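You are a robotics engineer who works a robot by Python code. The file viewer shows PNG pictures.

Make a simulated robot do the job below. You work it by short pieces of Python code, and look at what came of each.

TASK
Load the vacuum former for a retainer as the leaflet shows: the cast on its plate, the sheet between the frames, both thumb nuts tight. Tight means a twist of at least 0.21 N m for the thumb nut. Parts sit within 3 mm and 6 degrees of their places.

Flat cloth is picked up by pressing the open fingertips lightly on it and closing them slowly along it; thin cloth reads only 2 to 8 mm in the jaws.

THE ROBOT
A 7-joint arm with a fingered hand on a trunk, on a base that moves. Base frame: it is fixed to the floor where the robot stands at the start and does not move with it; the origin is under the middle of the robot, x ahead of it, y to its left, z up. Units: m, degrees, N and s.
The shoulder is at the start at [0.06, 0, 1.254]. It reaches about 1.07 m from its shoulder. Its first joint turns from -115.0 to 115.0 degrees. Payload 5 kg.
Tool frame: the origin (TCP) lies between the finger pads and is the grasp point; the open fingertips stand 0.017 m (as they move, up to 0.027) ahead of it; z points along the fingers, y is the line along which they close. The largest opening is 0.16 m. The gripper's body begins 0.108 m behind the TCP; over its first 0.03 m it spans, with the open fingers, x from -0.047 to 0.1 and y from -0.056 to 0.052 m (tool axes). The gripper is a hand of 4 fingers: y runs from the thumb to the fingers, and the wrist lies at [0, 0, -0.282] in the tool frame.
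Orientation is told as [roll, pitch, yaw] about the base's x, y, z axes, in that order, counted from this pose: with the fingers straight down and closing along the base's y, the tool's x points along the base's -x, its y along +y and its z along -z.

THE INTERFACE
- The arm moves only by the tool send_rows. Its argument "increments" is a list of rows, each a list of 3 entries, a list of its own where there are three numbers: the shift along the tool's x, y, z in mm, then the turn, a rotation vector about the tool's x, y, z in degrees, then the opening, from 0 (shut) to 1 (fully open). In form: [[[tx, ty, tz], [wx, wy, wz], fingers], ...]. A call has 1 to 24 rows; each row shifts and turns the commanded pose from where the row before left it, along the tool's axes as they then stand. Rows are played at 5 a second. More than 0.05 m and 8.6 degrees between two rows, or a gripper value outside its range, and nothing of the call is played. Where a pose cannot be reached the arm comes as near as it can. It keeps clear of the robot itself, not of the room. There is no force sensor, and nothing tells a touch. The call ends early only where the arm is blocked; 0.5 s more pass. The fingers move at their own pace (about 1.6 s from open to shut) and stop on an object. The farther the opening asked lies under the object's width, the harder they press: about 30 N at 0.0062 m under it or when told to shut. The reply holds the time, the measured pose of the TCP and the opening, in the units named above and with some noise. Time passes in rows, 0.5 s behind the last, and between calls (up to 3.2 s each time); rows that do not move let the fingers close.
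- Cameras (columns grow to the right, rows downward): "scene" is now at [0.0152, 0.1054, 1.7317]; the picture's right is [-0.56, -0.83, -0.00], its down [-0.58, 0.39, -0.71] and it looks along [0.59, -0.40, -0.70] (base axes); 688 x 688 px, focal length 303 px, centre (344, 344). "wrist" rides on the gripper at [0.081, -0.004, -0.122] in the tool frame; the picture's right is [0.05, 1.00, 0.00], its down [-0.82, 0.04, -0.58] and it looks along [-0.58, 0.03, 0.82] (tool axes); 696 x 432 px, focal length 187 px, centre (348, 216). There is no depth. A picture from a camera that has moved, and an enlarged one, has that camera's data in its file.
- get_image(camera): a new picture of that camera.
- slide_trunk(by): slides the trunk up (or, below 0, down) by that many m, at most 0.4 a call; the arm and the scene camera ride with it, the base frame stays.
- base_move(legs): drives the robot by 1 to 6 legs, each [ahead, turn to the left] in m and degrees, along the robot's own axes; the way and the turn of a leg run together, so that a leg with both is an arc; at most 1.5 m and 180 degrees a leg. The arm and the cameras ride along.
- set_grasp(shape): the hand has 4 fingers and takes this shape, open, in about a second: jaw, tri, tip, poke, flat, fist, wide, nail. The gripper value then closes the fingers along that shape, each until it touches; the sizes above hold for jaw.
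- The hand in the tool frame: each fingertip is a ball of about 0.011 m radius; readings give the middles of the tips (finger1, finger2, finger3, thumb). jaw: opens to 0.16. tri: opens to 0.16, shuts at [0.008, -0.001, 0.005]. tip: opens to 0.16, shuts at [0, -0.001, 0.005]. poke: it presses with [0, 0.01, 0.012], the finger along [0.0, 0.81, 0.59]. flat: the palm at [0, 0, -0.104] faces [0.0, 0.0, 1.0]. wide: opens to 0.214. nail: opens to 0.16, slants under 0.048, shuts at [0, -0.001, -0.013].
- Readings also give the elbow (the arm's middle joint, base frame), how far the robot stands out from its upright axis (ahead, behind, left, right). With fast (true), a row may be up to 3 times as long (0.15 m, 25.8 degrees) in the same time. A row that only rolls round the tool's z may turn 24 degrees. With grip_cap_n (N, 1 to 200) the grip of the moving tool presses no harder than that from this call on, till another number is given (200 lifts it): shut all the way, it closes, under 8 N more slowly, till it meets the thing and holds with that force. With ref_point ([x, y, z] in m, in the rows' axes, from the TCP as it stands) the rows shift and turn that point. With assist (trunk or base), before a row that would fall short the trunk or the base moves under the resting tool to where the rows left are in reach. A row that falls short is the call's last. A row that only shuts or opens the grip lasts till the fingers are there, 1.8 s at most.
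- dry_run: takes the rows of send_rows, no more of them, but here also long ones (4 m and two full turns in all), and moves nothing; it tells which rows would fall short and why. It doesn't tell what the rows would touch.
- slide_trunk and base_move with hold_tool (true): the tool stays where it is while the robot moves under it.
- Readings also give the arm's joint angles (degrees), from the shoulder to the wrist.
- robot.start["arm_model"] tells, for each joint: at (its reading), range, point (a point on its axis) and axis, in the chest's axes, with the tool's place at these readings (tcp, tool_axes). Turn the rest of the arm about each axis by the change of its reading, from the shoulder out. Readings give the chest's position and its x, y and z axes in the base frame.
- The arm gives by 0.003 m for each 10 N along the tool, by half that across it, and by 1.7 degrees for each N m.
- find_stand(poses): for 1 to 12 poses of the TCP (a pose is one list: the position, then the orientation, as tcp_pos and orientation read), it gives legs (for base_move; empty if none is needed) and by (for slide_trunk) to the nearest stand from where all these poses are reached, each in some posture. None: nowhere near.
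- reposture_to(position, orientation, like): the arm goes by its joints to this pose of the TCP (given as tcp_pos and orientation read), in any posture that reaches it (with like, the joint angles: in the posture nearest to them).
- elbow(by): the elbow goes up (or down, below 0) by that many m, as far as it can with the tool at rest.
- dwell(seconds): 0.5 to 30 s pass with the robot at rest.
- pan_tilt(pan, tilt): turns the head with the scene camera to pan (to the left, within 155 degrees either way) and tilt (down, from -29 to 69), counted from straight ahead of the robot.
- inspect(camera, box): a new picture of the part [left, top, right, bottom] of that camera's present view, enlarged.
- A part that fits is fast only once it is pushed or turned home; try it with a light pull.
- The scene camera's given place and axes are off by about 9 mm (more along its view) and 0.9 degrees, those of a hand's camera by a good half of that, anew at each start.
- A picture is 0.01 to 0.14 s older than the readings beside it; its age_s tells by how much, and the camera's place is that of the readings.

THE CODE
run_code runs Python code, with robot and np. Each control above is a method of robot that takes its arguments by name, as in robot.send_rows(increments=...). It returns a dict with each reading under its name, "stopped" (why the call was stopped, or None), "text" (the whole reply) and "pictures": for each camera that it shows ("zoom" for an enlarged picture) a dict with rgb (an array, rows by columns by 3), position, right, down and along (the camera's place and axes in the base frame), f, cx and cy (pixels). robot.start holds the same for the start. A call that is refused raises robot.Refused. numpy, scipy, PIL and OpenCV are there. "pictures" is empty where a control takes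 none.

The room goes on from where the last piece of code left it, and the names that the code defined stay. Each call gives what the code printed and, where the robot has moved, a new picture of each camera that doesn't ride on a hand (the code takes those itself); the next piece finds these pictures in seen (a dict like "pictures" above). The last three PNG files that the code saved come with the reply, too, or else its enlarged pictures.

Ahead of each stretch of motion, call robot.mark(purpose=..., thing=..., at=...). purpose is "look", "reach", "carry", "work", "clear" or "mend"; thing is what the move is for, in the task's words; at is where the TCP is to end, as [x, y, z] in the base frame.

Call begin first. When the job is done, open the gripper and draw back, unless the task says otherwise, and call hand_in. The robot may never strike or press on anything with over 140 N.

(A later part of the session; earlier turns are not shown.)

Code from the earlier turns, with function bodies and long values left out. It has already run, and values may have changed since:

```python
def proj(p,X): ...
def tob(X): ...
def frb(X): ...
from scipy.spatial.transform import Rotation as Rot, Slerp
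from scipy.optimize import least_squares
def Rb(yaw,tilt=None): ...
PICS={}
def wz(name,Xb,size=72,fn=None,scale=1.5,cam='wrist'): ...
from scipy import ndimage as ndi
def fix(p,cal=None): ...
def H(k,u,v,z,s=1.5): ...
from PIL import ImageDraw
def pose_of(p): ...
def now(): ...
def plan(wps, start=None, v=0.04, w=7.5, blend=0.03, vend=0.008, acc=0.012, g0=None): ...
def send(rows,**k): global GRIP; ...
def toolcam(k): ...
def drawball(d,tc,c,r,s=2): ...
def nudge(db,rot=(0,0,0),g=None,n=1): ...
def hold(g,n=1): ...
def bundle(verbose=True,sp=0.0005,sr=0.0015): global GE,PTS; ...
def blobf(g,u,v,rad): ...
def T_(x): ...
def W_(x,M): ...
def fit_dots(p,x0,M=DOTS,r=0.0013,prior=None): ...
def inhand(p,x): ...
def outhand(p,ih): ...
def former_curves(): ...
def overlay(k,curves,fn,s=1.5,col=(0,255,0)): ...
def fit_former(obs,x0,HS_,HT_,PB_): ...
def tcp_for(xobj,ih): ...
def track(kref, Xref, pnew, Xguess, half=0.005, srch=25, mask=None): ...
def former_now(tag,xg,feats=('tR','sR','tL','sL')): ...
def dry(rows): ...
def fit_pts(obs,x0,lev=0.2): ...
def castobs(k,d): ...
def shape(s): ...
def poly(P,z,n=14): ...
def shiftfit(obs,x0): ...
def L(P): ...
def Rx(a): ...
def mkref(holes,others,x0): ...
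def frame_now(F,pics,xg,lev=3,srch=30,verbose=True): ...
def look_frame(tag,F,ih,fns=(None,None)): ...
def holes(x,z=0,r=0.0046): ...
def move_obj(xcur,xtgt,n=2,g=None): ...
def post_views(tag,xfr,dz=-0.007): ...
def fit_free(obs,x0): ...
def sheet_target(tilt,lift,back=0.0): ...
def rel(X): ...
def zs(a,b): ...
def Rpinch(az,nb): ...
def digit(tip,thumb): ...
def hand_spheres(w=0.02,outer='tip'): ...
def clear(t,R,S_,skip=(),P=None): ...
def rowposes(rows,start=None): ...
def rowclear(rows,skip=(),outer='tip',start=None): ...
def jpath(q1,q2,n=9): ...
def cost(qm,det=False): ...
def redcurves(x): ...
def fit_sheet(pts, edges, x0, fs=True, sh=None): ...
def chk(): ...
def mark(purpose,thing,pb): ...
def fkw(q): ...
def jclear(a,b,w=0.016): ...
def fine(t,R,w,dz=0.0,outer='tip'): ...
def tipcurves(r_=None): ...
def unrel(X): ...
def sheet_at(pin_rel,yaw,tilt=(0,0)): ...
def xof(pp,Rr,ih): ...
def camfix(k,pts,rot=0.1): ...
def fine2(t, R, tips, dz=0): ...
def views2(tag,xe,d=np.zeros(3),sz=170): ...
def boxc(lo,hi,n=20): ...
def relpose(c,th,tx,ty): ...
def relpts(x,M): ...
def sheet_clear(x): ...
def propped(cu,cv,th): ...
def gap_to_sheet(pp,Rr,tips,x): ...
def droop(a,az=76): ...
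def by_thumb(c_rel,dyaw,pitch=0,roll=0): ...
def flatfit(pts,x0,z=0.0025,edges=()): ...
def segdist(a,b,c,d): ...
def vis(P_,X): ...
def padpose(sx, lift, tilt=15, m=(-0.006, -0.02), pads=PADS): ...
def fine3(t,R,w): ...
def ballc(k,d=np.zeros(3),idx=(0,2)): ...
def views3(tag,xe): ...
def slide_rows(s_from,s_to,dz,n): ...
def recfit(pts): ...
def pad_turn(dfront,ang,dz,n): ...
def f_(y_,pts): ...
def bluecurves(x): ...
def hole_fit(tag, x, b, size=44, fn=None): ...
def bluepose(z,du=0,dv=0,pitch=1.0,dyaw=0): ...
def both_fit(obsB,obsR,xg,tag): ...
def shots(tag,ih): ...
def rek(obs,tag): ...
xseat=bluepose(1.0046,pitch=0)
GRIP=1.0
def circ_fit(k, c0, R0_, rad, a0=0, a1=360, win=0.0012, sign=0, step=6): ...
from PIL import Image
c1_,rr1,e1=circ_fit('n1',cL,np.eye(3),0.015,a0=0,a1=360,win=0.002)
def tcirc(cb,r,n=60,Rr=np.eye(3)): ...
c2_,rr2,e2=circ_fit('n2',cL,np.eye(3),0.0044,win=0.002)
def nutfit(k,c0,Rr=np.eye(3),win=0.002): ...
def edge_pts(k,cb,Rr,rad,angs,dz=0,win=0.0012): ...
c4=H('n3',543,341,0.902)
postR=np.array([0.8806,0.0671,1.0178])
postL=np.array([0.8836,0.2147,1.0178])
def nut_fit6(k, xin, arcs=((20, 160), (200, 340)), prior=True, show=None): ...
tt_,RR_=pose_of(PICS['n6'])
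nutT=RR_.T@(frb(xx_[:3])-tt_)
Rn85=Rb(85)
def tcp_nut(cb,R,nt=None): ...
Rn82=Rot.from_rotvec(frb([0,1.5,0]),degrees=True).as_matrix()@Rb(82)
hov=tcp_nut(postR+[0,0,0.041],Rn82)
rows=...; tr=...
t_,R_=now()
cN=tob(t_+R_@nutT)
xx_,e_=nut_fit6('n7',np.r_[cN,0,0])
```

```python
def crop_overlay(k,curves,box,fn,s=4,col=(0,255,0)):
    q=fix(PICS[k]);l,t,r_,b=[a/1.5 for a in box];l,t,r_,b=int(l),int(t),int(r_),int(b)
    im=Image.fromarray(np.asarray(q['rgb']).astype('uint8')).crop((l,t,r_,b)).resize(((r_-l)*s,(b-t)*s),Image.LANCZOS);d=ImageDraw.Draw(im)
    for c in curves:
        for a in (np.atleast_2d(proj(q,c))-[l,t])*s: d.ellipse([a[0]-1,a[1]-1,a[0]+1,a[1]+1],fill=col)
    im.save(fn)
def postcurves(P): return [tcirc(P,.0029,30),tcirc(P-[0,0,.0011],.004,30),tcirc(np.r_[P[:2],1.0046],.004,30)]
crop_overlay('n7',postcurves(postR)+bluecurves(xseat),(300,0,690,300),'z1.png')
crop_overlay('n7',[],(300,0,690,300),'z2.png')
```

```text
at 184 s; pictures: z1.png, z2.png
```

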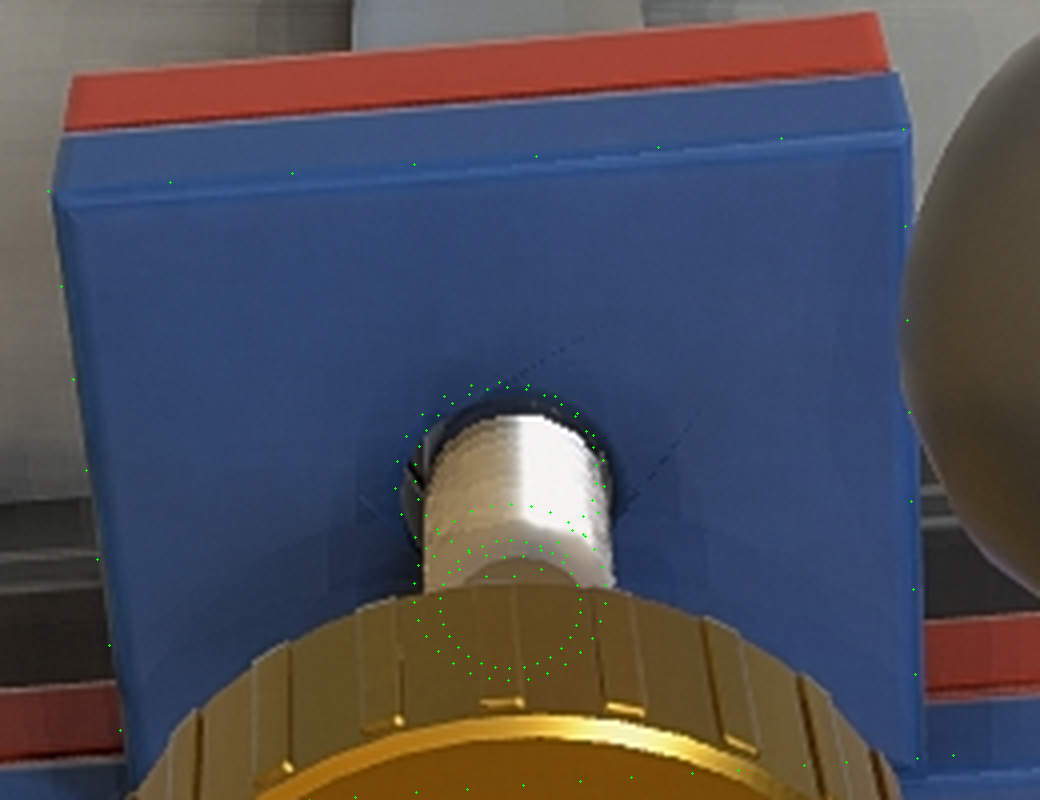

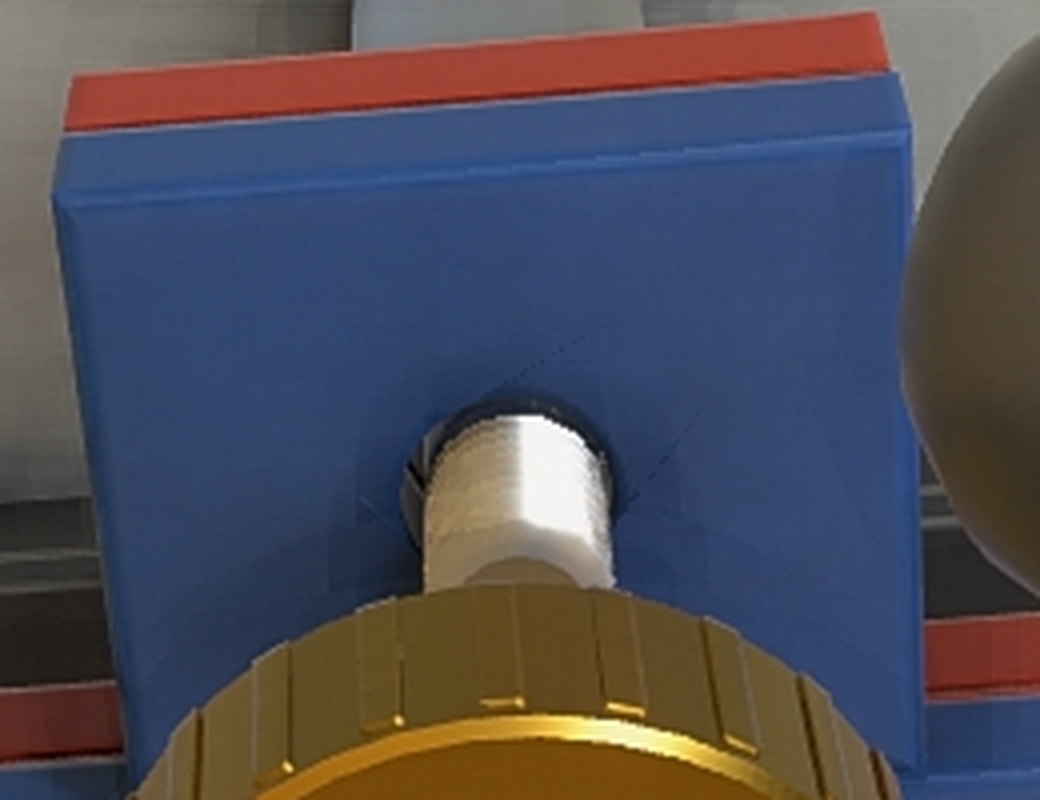

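```python
def c2f(x,y,box=(300,0),s=4): return (box[0]+x/s*1.5,box[1]+y/s*1.5)
EARR=[H('n7',*c2f(54,197),1.0041),H('n7',*c2f(910,132),1.0041),H('n7',*c2f(63,133),0.9966),H('n7',*c2f(898,72),0.9966),H('n7',*c2f(74,76),0.9886),H('n7',*c2f(876,12),0.9886)]
print(np.array(EARR))
pR7=postR+[-0.0004,0.0008,0]
t_,R_=now();tg_=tob(t_)+[-0.0008,0.0019,-0.024]
r=send(nudge([-0.5,1.2,-9])+nudge([-0.3,0.7,-9])+nudge([0,0,-6]));t_,R_=now();print('miss',(tob(t_)-tg_)*1e3)
nutT=np.array([0.0009,0.001,0.0063]);cN=tob(t_+R_@nutT);wz('n8',cN-[0,0,0.012],size=72,fn='z1.png')
xx_,e_=nut_fit6('n8',np.r_[cN,0,0]);print(xx_,e_,R_.T@(frb(xx_[:3])-t_))
print((proj(fix(PICS['n8']),frb(np.array(EARR)))*1.5).round(1))
crop_overlay('n8',[frb(np.array(EARR))]+postcurves(pR7),(280,0,730,330),'z2.png')
```

```text
[[0.8984 0.053  1.0041]
 [0.8623 0.0536 1.0041]
 [0.8986 0.0529 0.9966]
 [0.8622 0.0536 0.9966]
 [0.8986 0.0531 0.9886]
 [0.8625 0.0536 0.9886]]
t 185.4 tcp_b [0.8816 0.0699 1.0396] ori [1.1, 0.3, 60.8] w 0.0243 q [-21.9, 51.9, -22.2, 58.6, -136.4, -87.7, 29.8] elb [0.51 0.08 1.4 ] chz 1.1937 stop None
 actual [0.8816 0.0698 1.0398] [ 1.25  0.31 81.91] tips [[0.0297, 0.0213, 0.0056], [0.0002, 0.024, 0.0072], [-0.0296, 0.0205, 0.0055], [-0.0001, -0.0263, 0.0043]]
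miss [ 0.502   1.0847 -1.6597]
[ 0.8804  0.0691  1.0331 -0.2567 -0.6913] 0.051897538251628565 [0.0008 0.0009 0.0067]
[[313.2 129.3]
 [678.2 102.1]
 [318.   99.7]
 [672.5  74.3]
 [323.5  73.3]
 [662.6  46.7]]
at 185 s; pictures: scene, z1.png, z2.png
```

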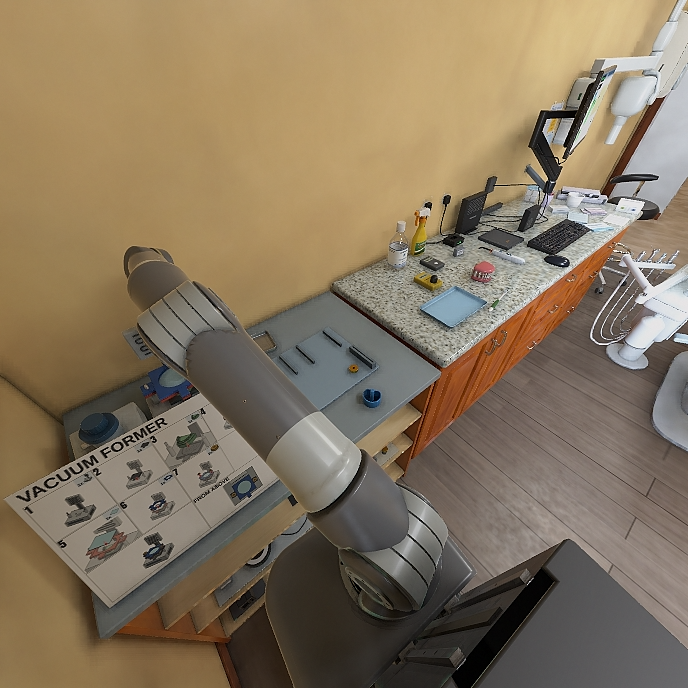

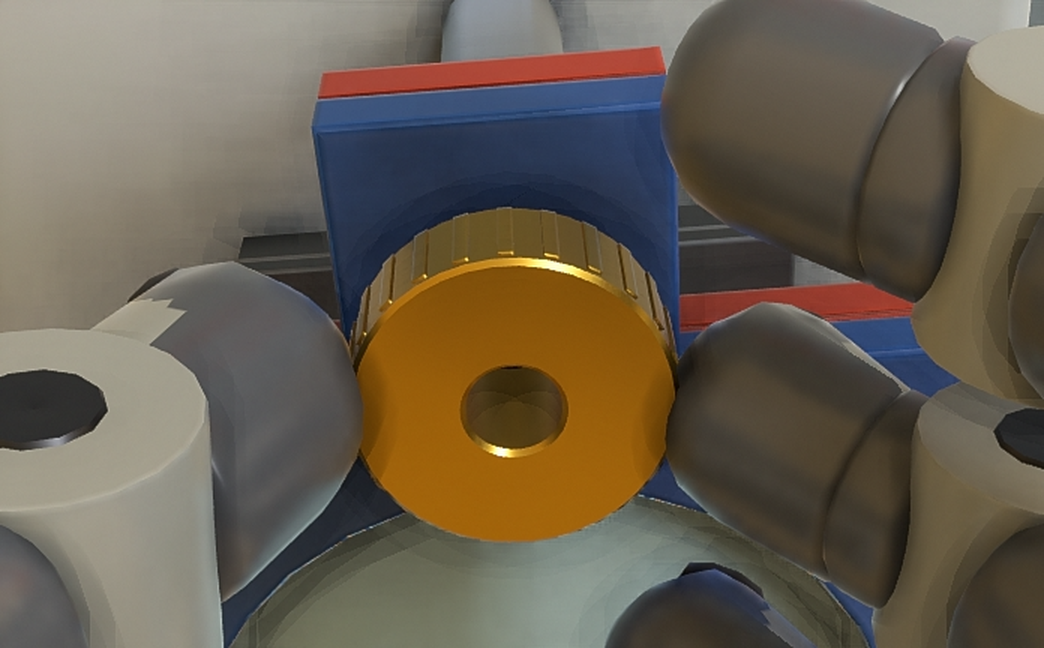

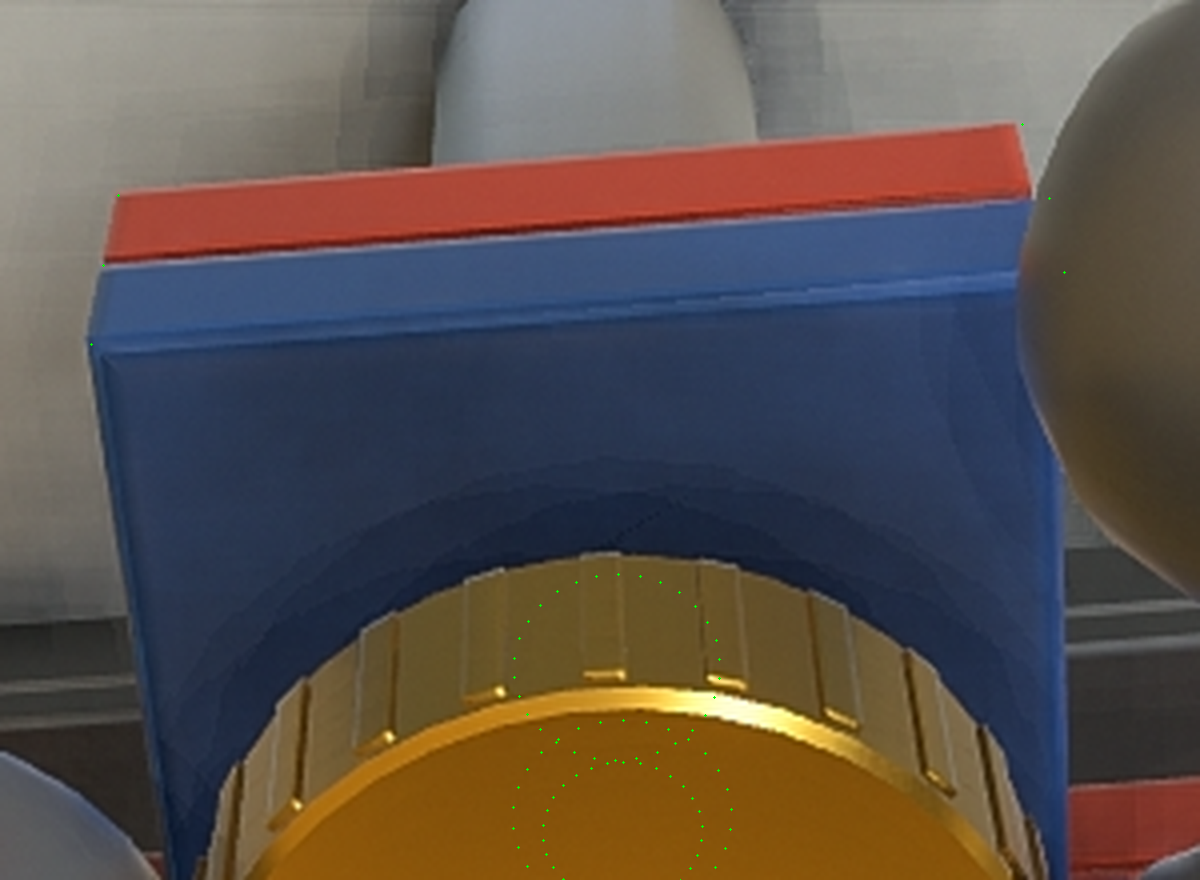

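```python
t_,R_=now();tg_=tob(t_)+[-0.0003,-0.0011,-0.005]
r=send(nudge([-0.3,-1.1,-0.5])+nudge([0,0,-2.2])+nudge([0,0,-2.3]));t_,R_=now();print('miss',(tob(t_)-tg_)*1e3)
def look_nut(k,cguess,size=72,fn='z1.png',EAR=None):
    t_,R_=now();wz(k,np.array(cguess)-[0,0,0.008],size=size)
    xx_,e_=nut_fit6(k,np.r_[cguess,0,0]);print(k,'nut',xx_.round(4),round(e_,3),'in tool',(R_.T@(frb(xx_[:3])-t_)).round(4))
    Rr_=Rot.from_rotvec([xx_[3],xx_[4],0],degrees=True).as_matrix()
    overlay(k,[tcirc(xx_[:3],.015,40,Rr_),tcirc(xx_[:3],.0044,20,Rr_),tcirc(xx_[:3]+Rr_@[0,0,-.0098],.015,40,Rr_)]+([frb(np.array(EAR))] if EAR is not None else []),fn);return xx_
xn=look_nut('n9',tob(t_+R_@np.array([0.0008,0.0009,0.006])),EAR=EARR)
```

```text
t 186.5 tcp_b [0.8805 0.0688 1.0347] ori [1.1, 0.3, 60.8] w 0.0247 q [-21.9, 52.0, -22.3, 59.1, -136.5, -87.0, 29.3] elb [0.5  0.08 1.41] chz 1.1937 stop None
 actual [0.8823 0.0682 1.0361] [ 1.25  0.36 81.95] tips [[0.0297, 0.0213, 0.0056], [0.0002, 0.024, 0.0072], [-0.0301, 0.0219, 0.0061], [-0.0001, -0.0263, 0.0043]]
miss [ 1.0142 -0.5209  1.3263]
n9 nut [ 0.8813  0.0674  1.0295  0.2545 -1.6172] 0.063 in tool [0.0009 0.0008 0.0066]
at 186 s; pictures: scene, z1.png
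```

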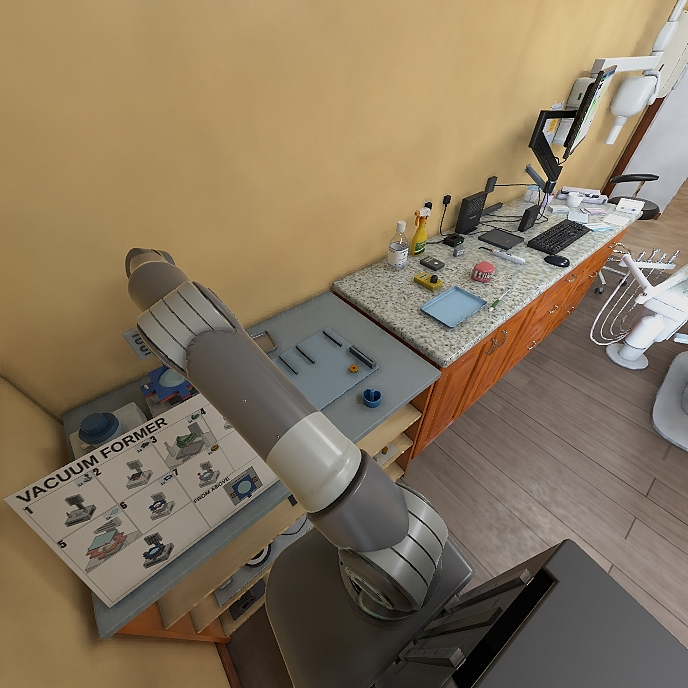

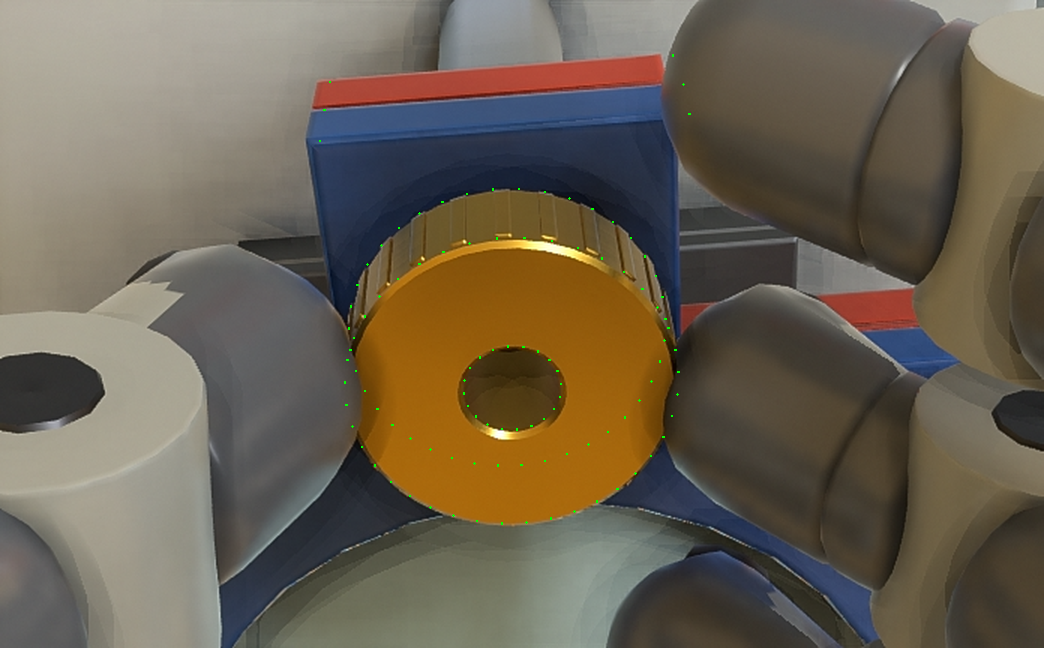

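```python
t0_=np.array(r['tcp_pos'])
r=send(nudge([0,0,-2])+nudge([0,0,-2]));t_,R_=now();print('moved',tob(np.array(r['tcp_pos'])-t0_)*1e3)
xn=look_nut('n10',tob(t_+R_@np.array([0.0008,0.0009,0.006])),EAR=EARR)
wz('n10w',xn[:3]-[0,0,0.02],size=200,fn='z2.png')
```

```text
t 187.1 tcp_b [0.8808 0.0676 1.0319] ori [1.1, 0.3, 60.8] w 0.0247 q [-22.0, 52.1, -22.4, 59.4, -136.5, -86.5, 29.0] elb [0.5  0.08 1.4 ] chz 1.1937 stop None
 actual [0.8825 0.067  1.0329] [ 1.21  0.38 81.87] tips [[0.0299, 0.0207, 0.006], [0.0002, 0.024, 0.0072], [-0.0301, 0.0219, 0.0061], [-0.0001, -0.0263, 0.0043]]
moved [ 0.2475 -1.1911 -2.8   ]
n10 nut [ 0.8817  0.066   1.0271 -0.3521 -0.2018] 0.062 in tool [0.0011 0.0005 0.0058]
at 187 s; pictures: scene, z1.png, z2.png
```

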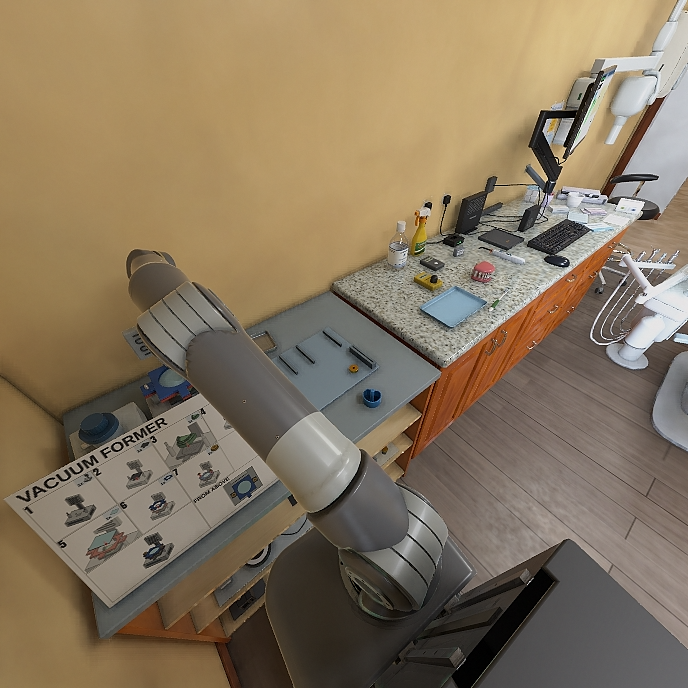

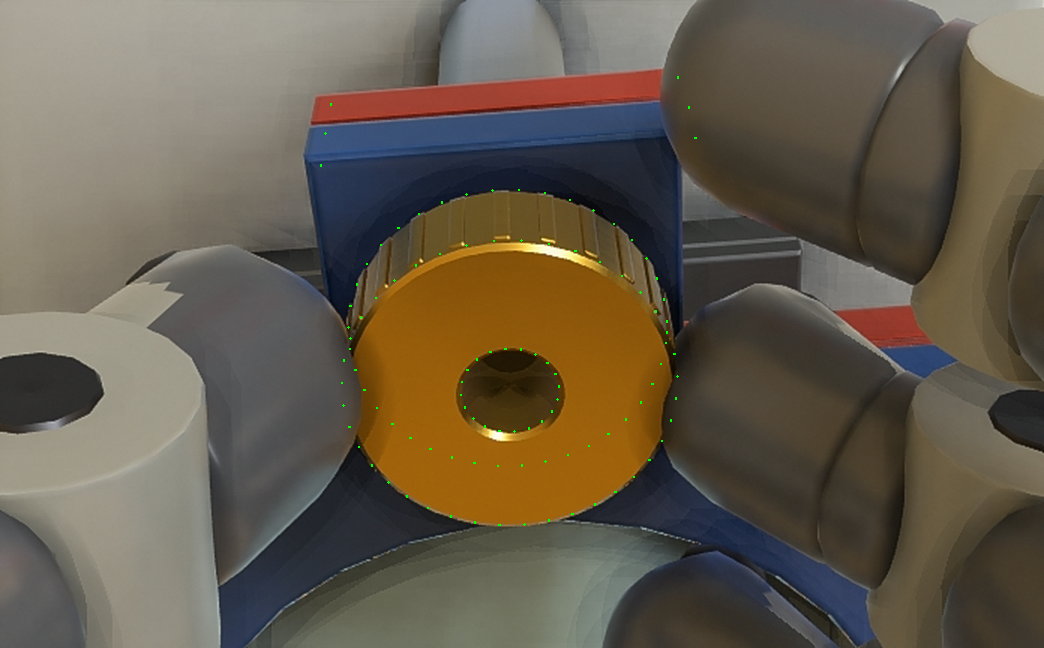

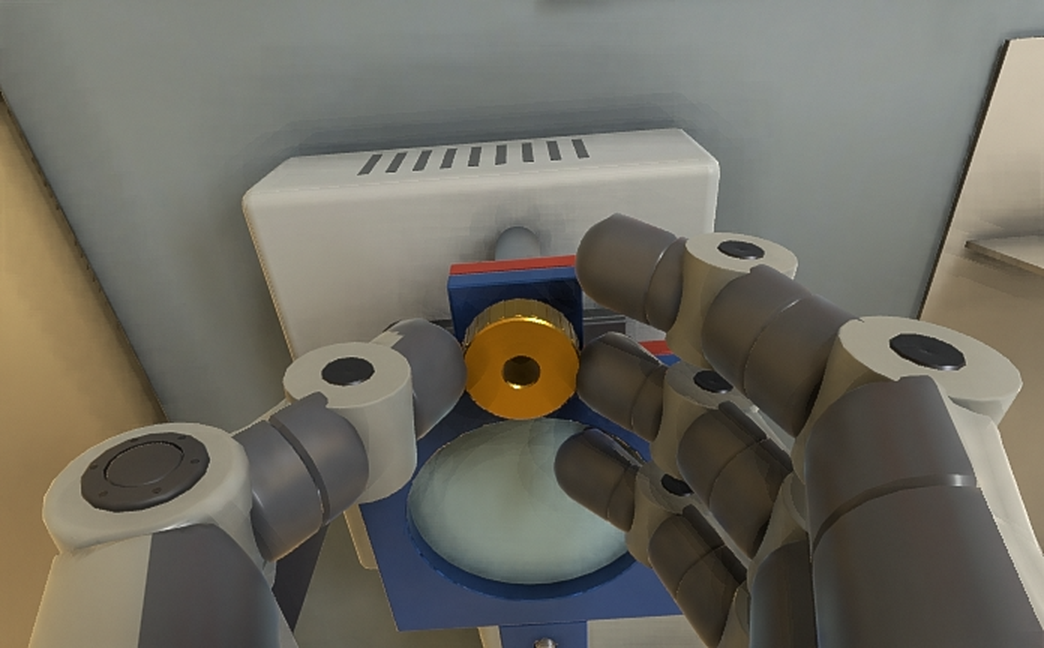

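```python
def post_depth(k,xx,px,py,rad=0.0029):
    q_=fix(PICS[k]);camb=tob(q_['position']);dv=xx[:2]-camb[:2];dv/=np.linalg.norm(dv)
    X0=H(k,px,py,xx[2]);D_=X0-camb;s_=((xx[:2]+rad*dv-camb[:2])@dv)/(D_[:2]@dv);return xx[2]-(camb+s_*D_)[2]
crop_overlay('n10',[],(430,320,590,460),'z1.png',s=9)
crop_overlay('n9',[],(430,320,590,460),'z2.png',s=9)
print(post_depth('n10',xn,511,371))
camfix('n10',[(EARR[0],305,160),(EARR[2],310,126),(EARR[4],315,97)])
print(nut_fit6('n10',xn-[0.0014,0,0,0,0]))
```

```text
0.008232293538352087
n10 camera shift [-1.2  1.7 -1.9] [-0.5 -1.  -0.3  0.6  0.9  0.5 -0.2  0.7 -0.6]
(array([ 0.8804,  0.0677,  1.0252, -0.4262, -0.3997]), np.float64(0.0533113630412055))
at 187 s; pictures: z1.png, z2.png
```

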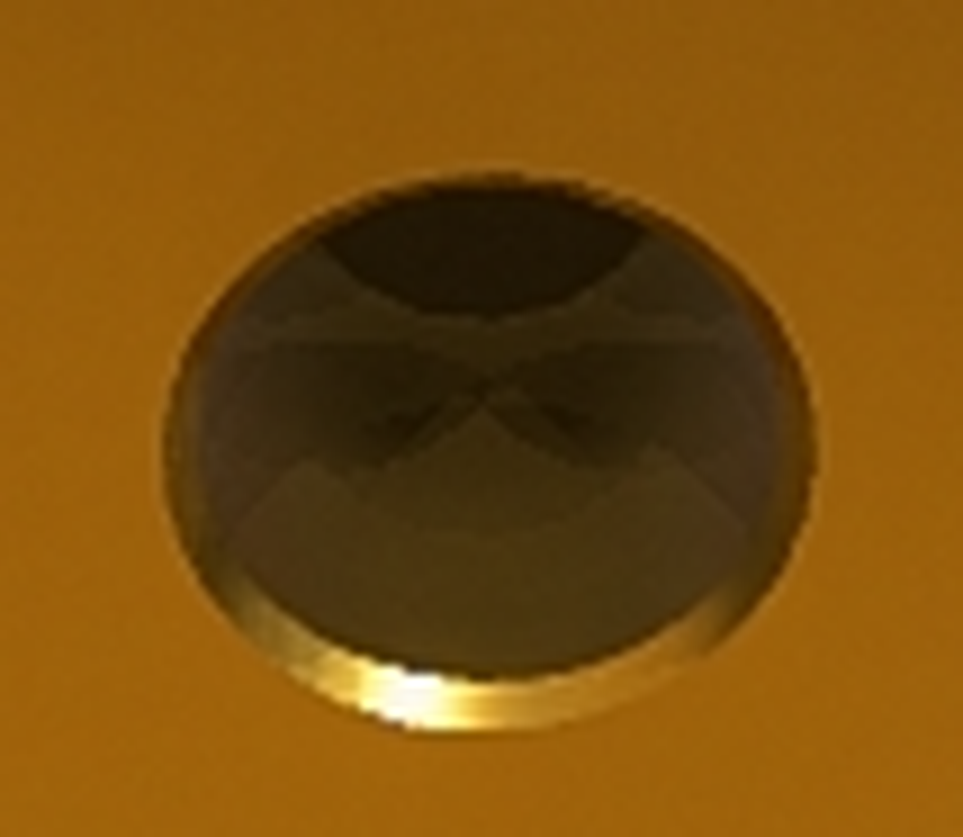

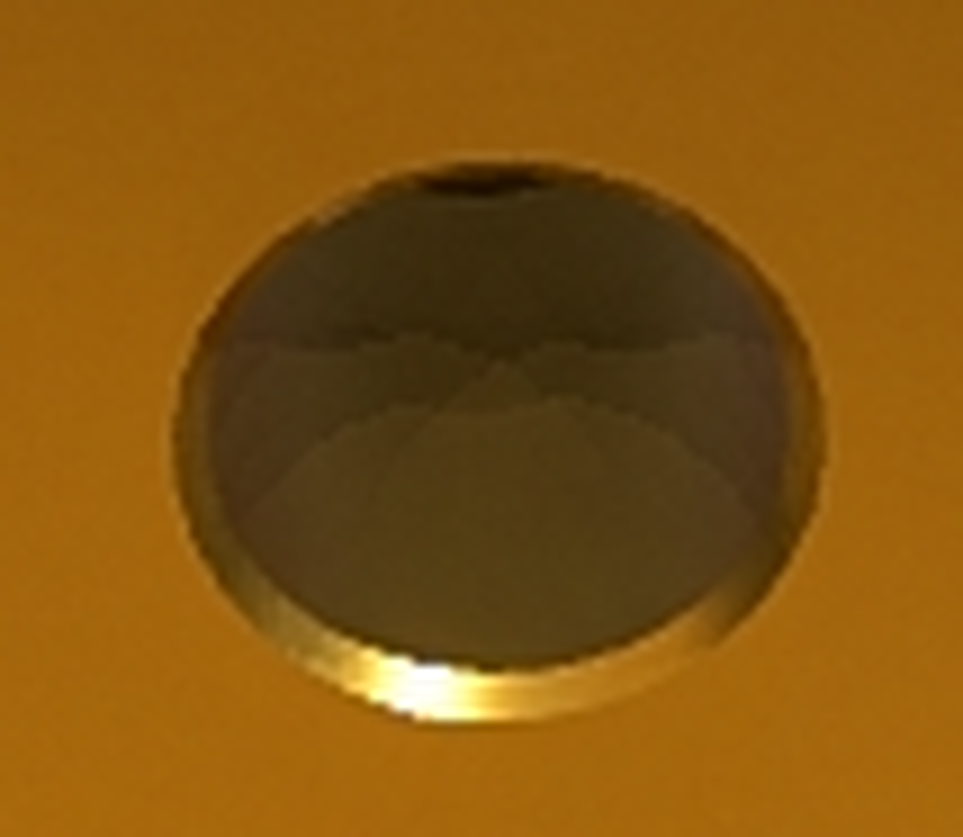

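```python
print(post_depth('n10',nut_fit6('n10',xn-[0.0014,0,0,0,0])[0],511,372.5))
x9=nut_fit6('n9',np.array([0.8813,0.0674,1.0295,0,0]))[0];print(post_depth('n9',x9,511,352.3))
print(r['text'])
for P_,nm_ in((postR,'R'),(postL,'L')):
    print(nm_,[(yw,round(clear(frb(np.r_[P_[:2],1.026]),Rb(yw),hand_spheres(0.04,0.04))['heater']*1e3)) for yw in range(-70,131,10)])
```

```text
0.007969154943046286
0.011309226059523336
time: 187.1
tcp_pos: [0.8456, -0.2555, 1.0319]
orientation: [1.1, 0.3, 60.8]
grip_width: 0.0247
shape: jaw
fingertips: [[0.0299, 0.0207, 0.006], [0.0002, 0.024, 0.0072], [-0.0301, 0.0219, 0.0061], [-0.0001, -0.0263, 0.0043]]
joint angles: [-22.0, 52.1, -22.4, 59.4, -136.5, -86.5, 29.0]
elbow: [0.4975, -0.1037, 1.405]
joints allow a turn about the tool's z of: [150.0, -210.0]
trunk travel left (down, up): [-0.803, 0.187]
robot x, y, heading: [0.1206, -0.0283, -27.3]
stands out: [0.829, 0.302, 0.345, 0.345]
chest position: [0.1209, -0.0291, 1.1937]
chest axes: [[0.8884, -0.4591, -0.0002], [0.4591, 0.8884, -0.0002], [0.0003, 0.0001, 1.0]]
head pan, tilt: [-34.2, 44.5]
R [(-70, 12), (-60, 8), (-50, 3), (-40, 5), (-30, 9), (-20, 16), (-10, 22), (0, 15), (10, 12), (20, 13), (30, 16), (40, 21), (50, 18), (60, 16), (70, 16), (80, 17), (90, 8), (100, 3), (110, 5), (120, 9), (130, 15)]
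L [(-70, 0), (-60, 6), (-50, 15), (-40, 18), (-30, 14), (-20, 12), (-10, 10), (0, 13), (10, 20), (20, 16), (30, 14), (40, 13), (50, 12), (60, 6), (70, 2), (80, 0), (90, 5), (100, 14), (110, 13), (120, 7), (130, -5)]
at 187 s; pictures: none, as the robot has not moved
```

```python
t0_=np.array(r['tcp_pos'])
r=send(nudge([0,0.3,-1.5])+nudge([0,0.3,-1.5]));t_,R_=now();print('moved',tob(np.array(r['tcp_pos'])-t0_)*1e3)
xn=look_nut('n11',tob(t_+R_@np.array([0.0011,0.0005,0.005])),EAR=EARR)
def bore_profile(k,xx,show=True):
    # brightness along the bore's middle line, as a function of the post-top depth it would mean
    q_=fix(PICS[k]);camb=tob(q_['position']);dv=xx[:2]-camb[:2];dv/=np.linalg.norm(dv);ds=np.arange(-0.003,0.0118,0.0001)
    im=ndi.gaussian_filter(np.asarray(q_['rgb']).astype(float).sum(2),0.8);uv=proj(q_,frb(np.c_[np.tile(xx[:2]+0.0029*dv,(len(ds),1)),xx[2]-ds]))
    pr=ndi.map_coordinates(im,[uv[:,1]-.5,uv[:,0]-.5],order=1);g=np.gradient(np.log(pr+10));i_=[i for i in range(1,len(g)-1) if abs(g[i])>=abs(g[i-1]) and abs(g[i])>=abs(g[i+1]) and abs(g[i])>0.015]
    return [(round(ds[i]*1e3,1),round(g[i],3)) for i in i_]
def bore_crop(k,xx,fn):
    c=proj(fix(PICS[k]),frb(xx[:3]))*1.5;crop_overlay(k,[],(c[0]-80,c[1]-70,c[0]+80,c[1]+70),fn,s=6)
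print(bore_profile('n11',xn));bore_crop('n11',xn,'z2.png')
```

```text
t 188.0 tcp_b [0.8813 0.0681 1.0306] ori [1.0, 0.2, 60.8] w 0.0246 q [-22.0, 52.3, -22.4, 59.4, -136.5, -86.3, 28.9] elb [0.51 0.09 1.4 ] chz 1.1937 stop None
 actual [0.8817 0.0675 1.0318] [ 1.16  0.31 81.9 ] tips [[0.0299, 0.0207, 0.006], [0.0002, 0.024, 0.0072], [-0.03, 0.0211, 0.0061], [-0.0002, -0.0244, 0.0038]]
moved [ 0.5441  0.5328 -1.3   ]
n11 nut [ 0.8806  0.0666  1.0271 -0.3647  0.0084] 0.044 in tool [0.001  0.0009 0.0047]
[(np.float64(-2.3), np.float64(-0.196)), (np.float64(5.2), np.float64(-0.05)), (np.float64(5.7), np.float64(-0.036)), (np.float64(6.2), np.float64(0.041)), (np.float64(7.8), np.float64(-0.072)), (np.float64(11.6), np.float64(0.088))]
at 188 s; pictures: scene, z1.png, z2.png
```

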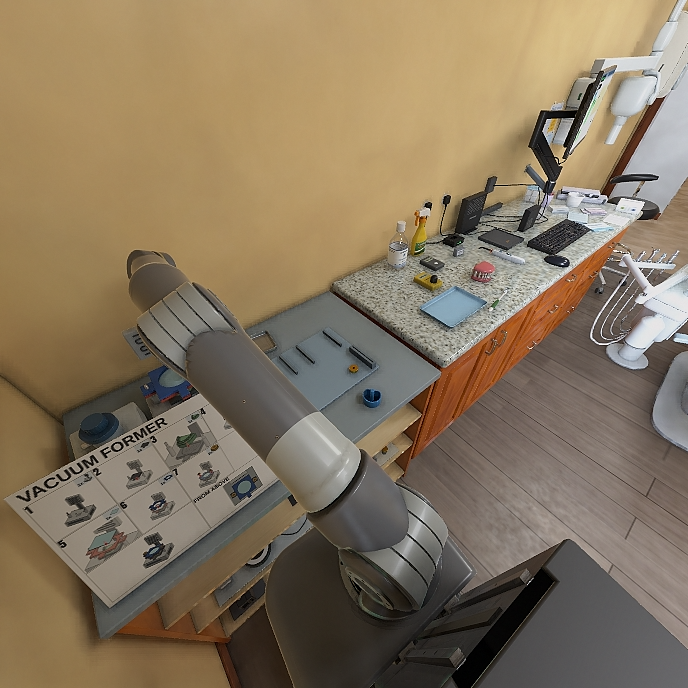

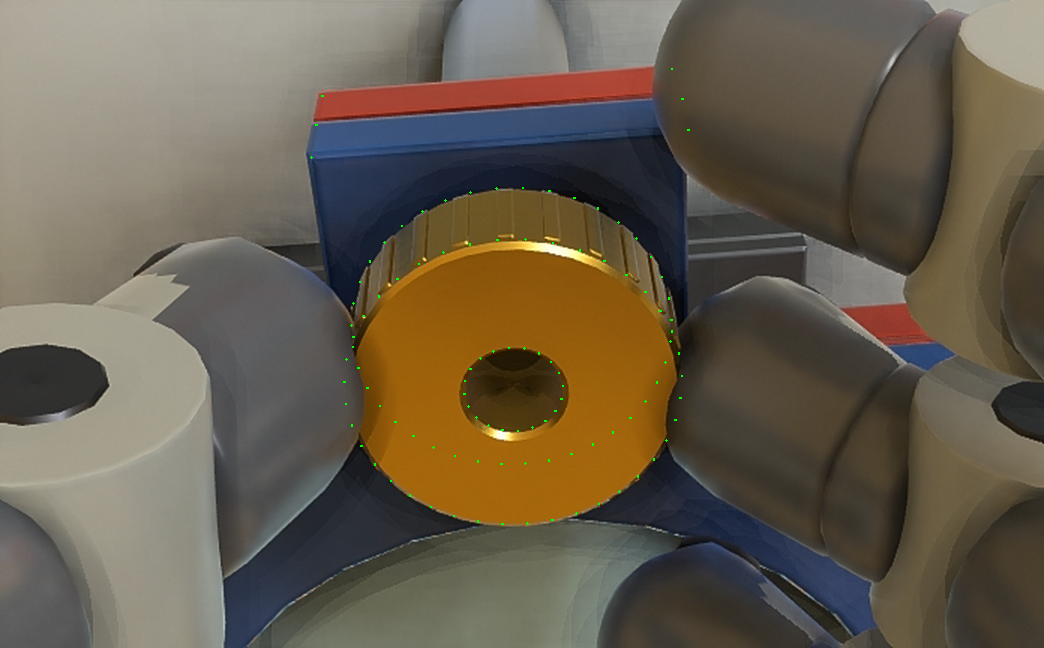

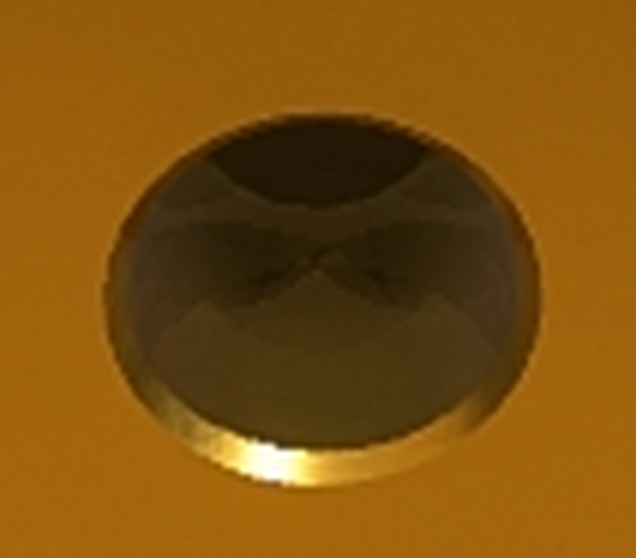

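```python
def turn_rows(t0,R0_,R1_,nt0,nt1,n,dz=0,g=None):
    # turn from R0_ to R1_ while the point nt (tool) stays on the post's axis
    c=t0+R0_@nt0;sl_=Slerp([0,1],Rot.from_matrix(np.array([R0_,R1_])));rows=[];pp,Rp_=t0,R0_
    for i in range(1,n+1):
        s_=i/n;Rr_=sl_(s_).as_matrix();p_=c-Rr_@((1-s_)*nt0+s_*nt1)+np.array([0,0,dz*s_])
        rows.append([(Rp_.T@(p_-pp)*1000).round(3).tolist(),Rot.from_matrix(Rp_.T@Rr_).as_rotvec(degrees=True).round(3).tolist(),GRIP if g is None else g]);pp,Rp_=p_,Rr_
    return rows
t_,R_=now();nt_=np.array([0.001,0.0007,0.0047])
rows=turn_rows(t_,R_,Rb(-28),nt_,np.array([0.0006,0.0002,0.0047]),13,dz=0.0)
print(rows[0],rowclear(rows,outer=0.02));dry(rows)
mark('work','thumb nut',np.r_[postR[:2],1.030])
r=send(rows);print(r['joints allow a turn about the tool\'s z of'])
t_,R_=now();xn=look_nut('n12',tob(t_+R_@np.array([0.0008,0.0005,0.0047])),EAR=EARR)
print(bore_profile('n12',xn));bore_crop('n12',xn,'z2.png');wz('n12w',xn[:3]-[0,0,0.02],size=260,fn='z3.png')
```

```text
[[0.147, -0.093, -0.002], [0.037, -0.102, 8.453], 0.15] {'heater': np.float64(0.013), 'column': np.float64(0.042), 'deck': np.float64(0.071), 'frames': np.float64(0.012), 'sheet': np.float64(0.012), 'wall': np.float64(0.108), 'bench': np.float64(0.1), 'bluedev': np.float64(0.14), 'leaflet': np.float64(0.137)}
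13 every row is in reach
fingertips at the last pose, as now bent (base frame): [[0.842, -0.22, 1.023], [0.863, -0.24, 1.022], [0.881, -0.265, 1.023], [0.826, -0.272, 1.025]]
t 191.1 tcp_b [0.8816 0.0665 1.029 ] ori [0.1, 0.1, -49.3] w 0.0251 q [-29.7, 54.8, -38.5, 61.6, -122.3, -87.2, 132.3] elb [0.5  0.12 1.4 ] chz 1.195 stop None
 actual [0.8812 0.0678 1.0305] [  0.07   0.15 -28.25] tips [[0.0299, 0.0207, 0.006], [0.0002, 0.024, 0.0072], [-0.03, 0.0211, 0.0061], [0.0001, -0.0262, 0.0038]]
[40.0, -320.0]
n12 nut [0.8809 0.0683 1.0269 0.3124 0.5215] 0.049 in tool [0.0005 0.0003 0.0036]
[(np.float64(-2.3), np.float64(-0.181)), (np.float64(5.1), np.float64(-0.073)), (np.float64(6.1), np.float64(0.05)), (np.float64(7.7), np.float64(-0.062)), (np.float64(9.3), np.float64(-0.023))]
at 191 s; pictures: scene, z1.png, z2.png, z3.png
```

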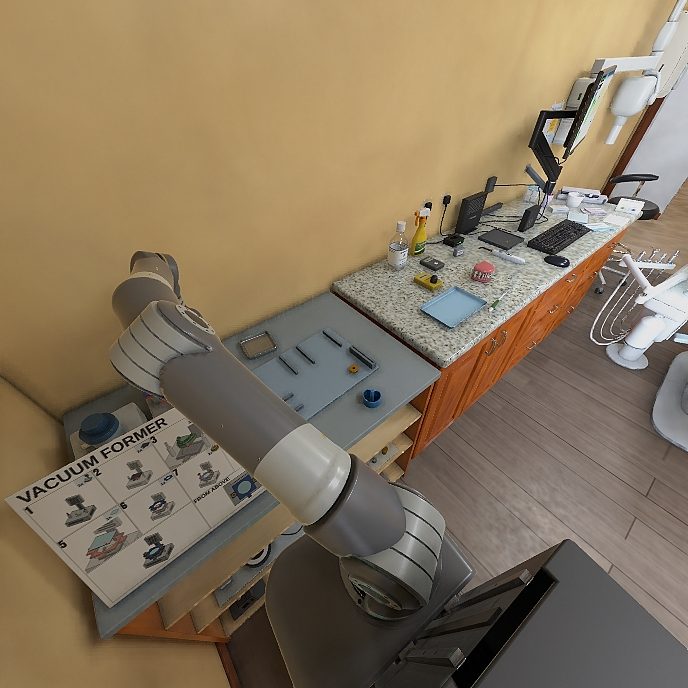

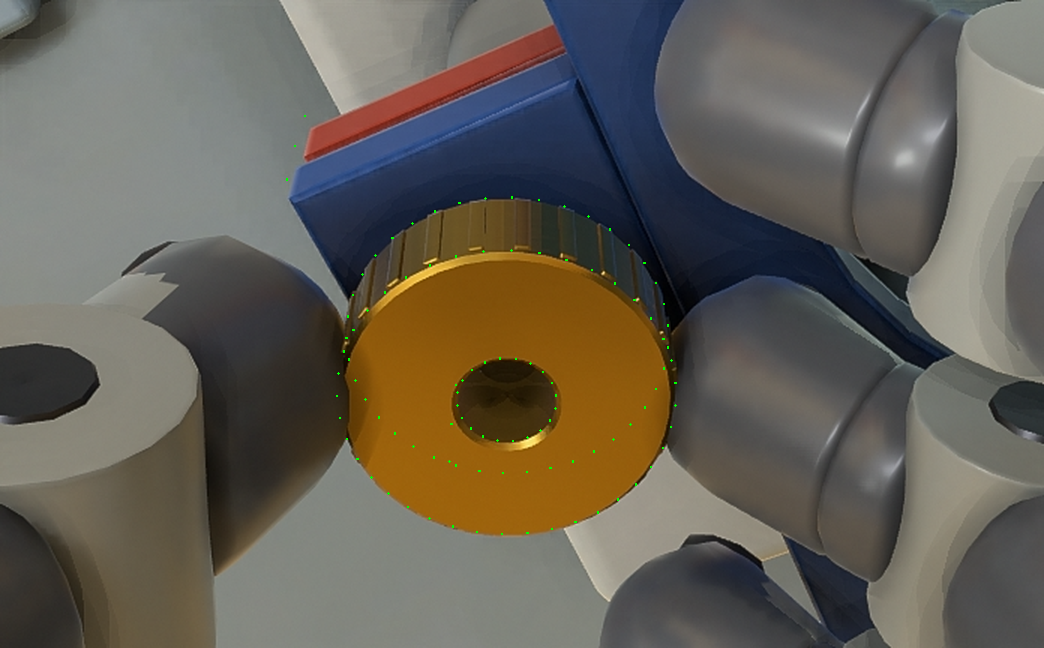

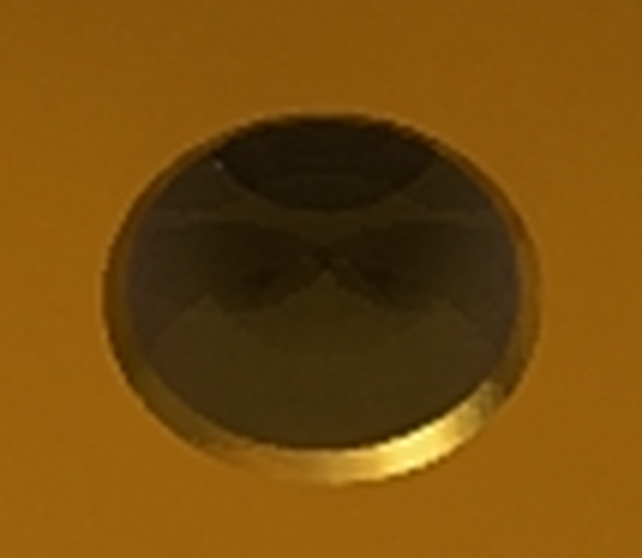

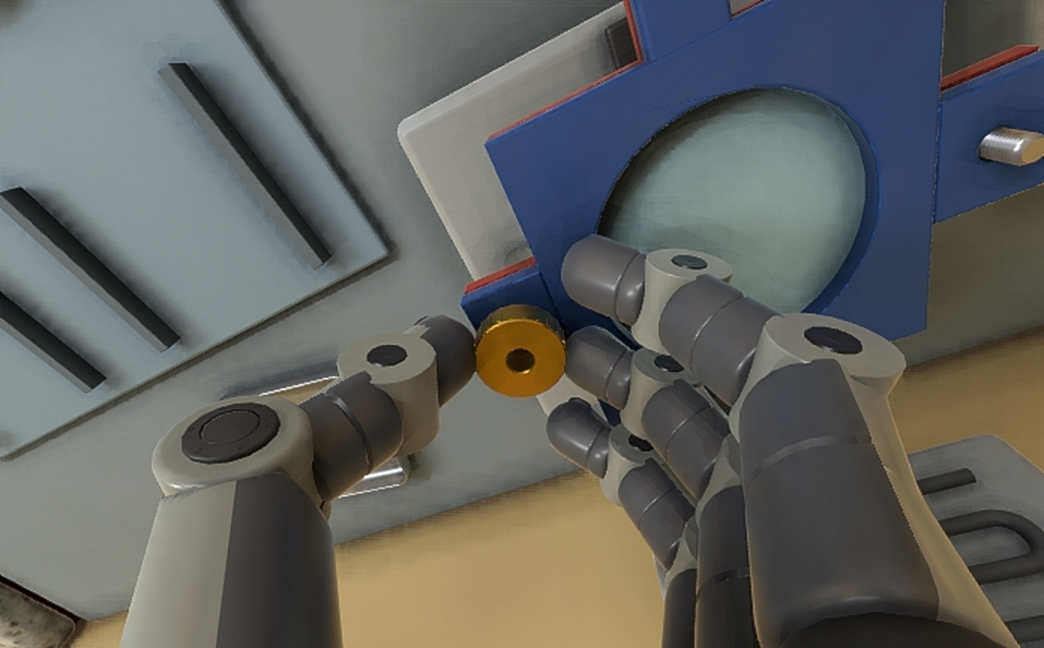

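```python
def rib_phase(k,xx,nr=24):
    # phase of the knurl ribs in the bench frame (deg, modulo the rib pitch)
    q_=fix(PICS[k]);camb=tob(q_['position']);azc=np.degrees(np.arctan2(camb[1]-xx[1],camb[0]-xx[0]));an=azc+np.arange(-50,50,0.25)
    im=np.asarray(q_['rgb']).astype(float).sum(2);prof=[]
    for dz in(-0.0012,-0.0015,-0.0018):
        uv=proj(q_,frb(xx[:3]+np.c_[0.0152*np.cos(np.radians(an)),0.0152*np.sin(np.radians(an)),np.full(len(an),dz)]));prof.append(ndi.map_coordinates(im,[uv[:,1]-.5,uv[:,0]-.5],order=1))
    pr=np.mean(prof,0);pr=pr/ndi.gaussian_filter1d(pr,40)-1;zf=(pr*np.hanning(len(pr))*np.exp(1j*np.radians(an)*nr)).sum()
    return round(np.degrees(np.angle(zf))/nr%(360/nr),1),round(abs(zf)/len(pr),4)
x11=nut_fit6('n11',np.array([0.8806,0.0666,1.0271,0,0]))[0]
print([(nr,rib_phase('n11',x11,nr)) for nr in(20,22,24,26)],rib_phase('n12',xn))
x12=xn.copy()
r=send([[[0,0,0],[0,0,5],GRIP]])
t_,R_=now();xn=look_nut('n13',tob(t_+R_@np.array([0.0005,0.0003,0.0036])))
print(rib_phase('n13',xn),bore_profile('n13',xn))
a_=Image.fromarray(PICS['n12']['rgb']).crop((210,110,470,260));b_=Image.fromarray(PICS['n13']['rgb']).crop((210,110,470,260));c_=Image.new('RGB',(260,300));c_.paste(a_,(0,0));c_.paste(b_,(0,150));c_.resize((1040,1200),Image.LANCZOS).save('z2.png')
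```

```text
[(20, (np.float64(15.6), np.float64(0.0051))), (22, (np.float64(5.0), np.float64(0.0045))), (24, (np.float64(10.3), np.float64(0.0023))), (26, (np.float64(12.8), np.float64(0.0019)))] (np.float64(0.7), np.float64(0.008))
t 191.8 tcp_b [0.881  0.0657 1.0293] ori [0.3, 0.2, -54.3] w 0.0237 q [-30.0, 54.8, -39.2, 62.0, -121.6, -87.1, 136.7] elb [0.5  0.12 1.39] chz 1.1951 stop None
 actual [0.8807 0.0676 1.0296] [  0.29   0.14 -33.22] tips [[0.0299, 0.0207, 0.006], [0.0002, 0.024, 0.0072], [-0.03, 0.0211, 0.0061], [-0.0014, -0.0245, 0.0038]]
n13 nut [0.881  0.0685 1.0261 0.4187 0.2474] 0.036 in tool [0.0002 0.0009 0.0035]
(np.float64(11.1), np.float64(0.0058)) [(np.float64(-2.3), np.float64(-0.159)), (np.float64(1.5), np.float64(-0.015)), (np.float64(5.0), np.float64(-0.08)), (np.float64(6.0), np.float64(0.052)), (np.float64(7.6), np.float64(-0.081)), (np.float64(9.1), np.float64(-0.016)), (np.float64(11.5), np.float64(0.188))]
at 192 s; pictures: scene, z1.png, z2.png
```

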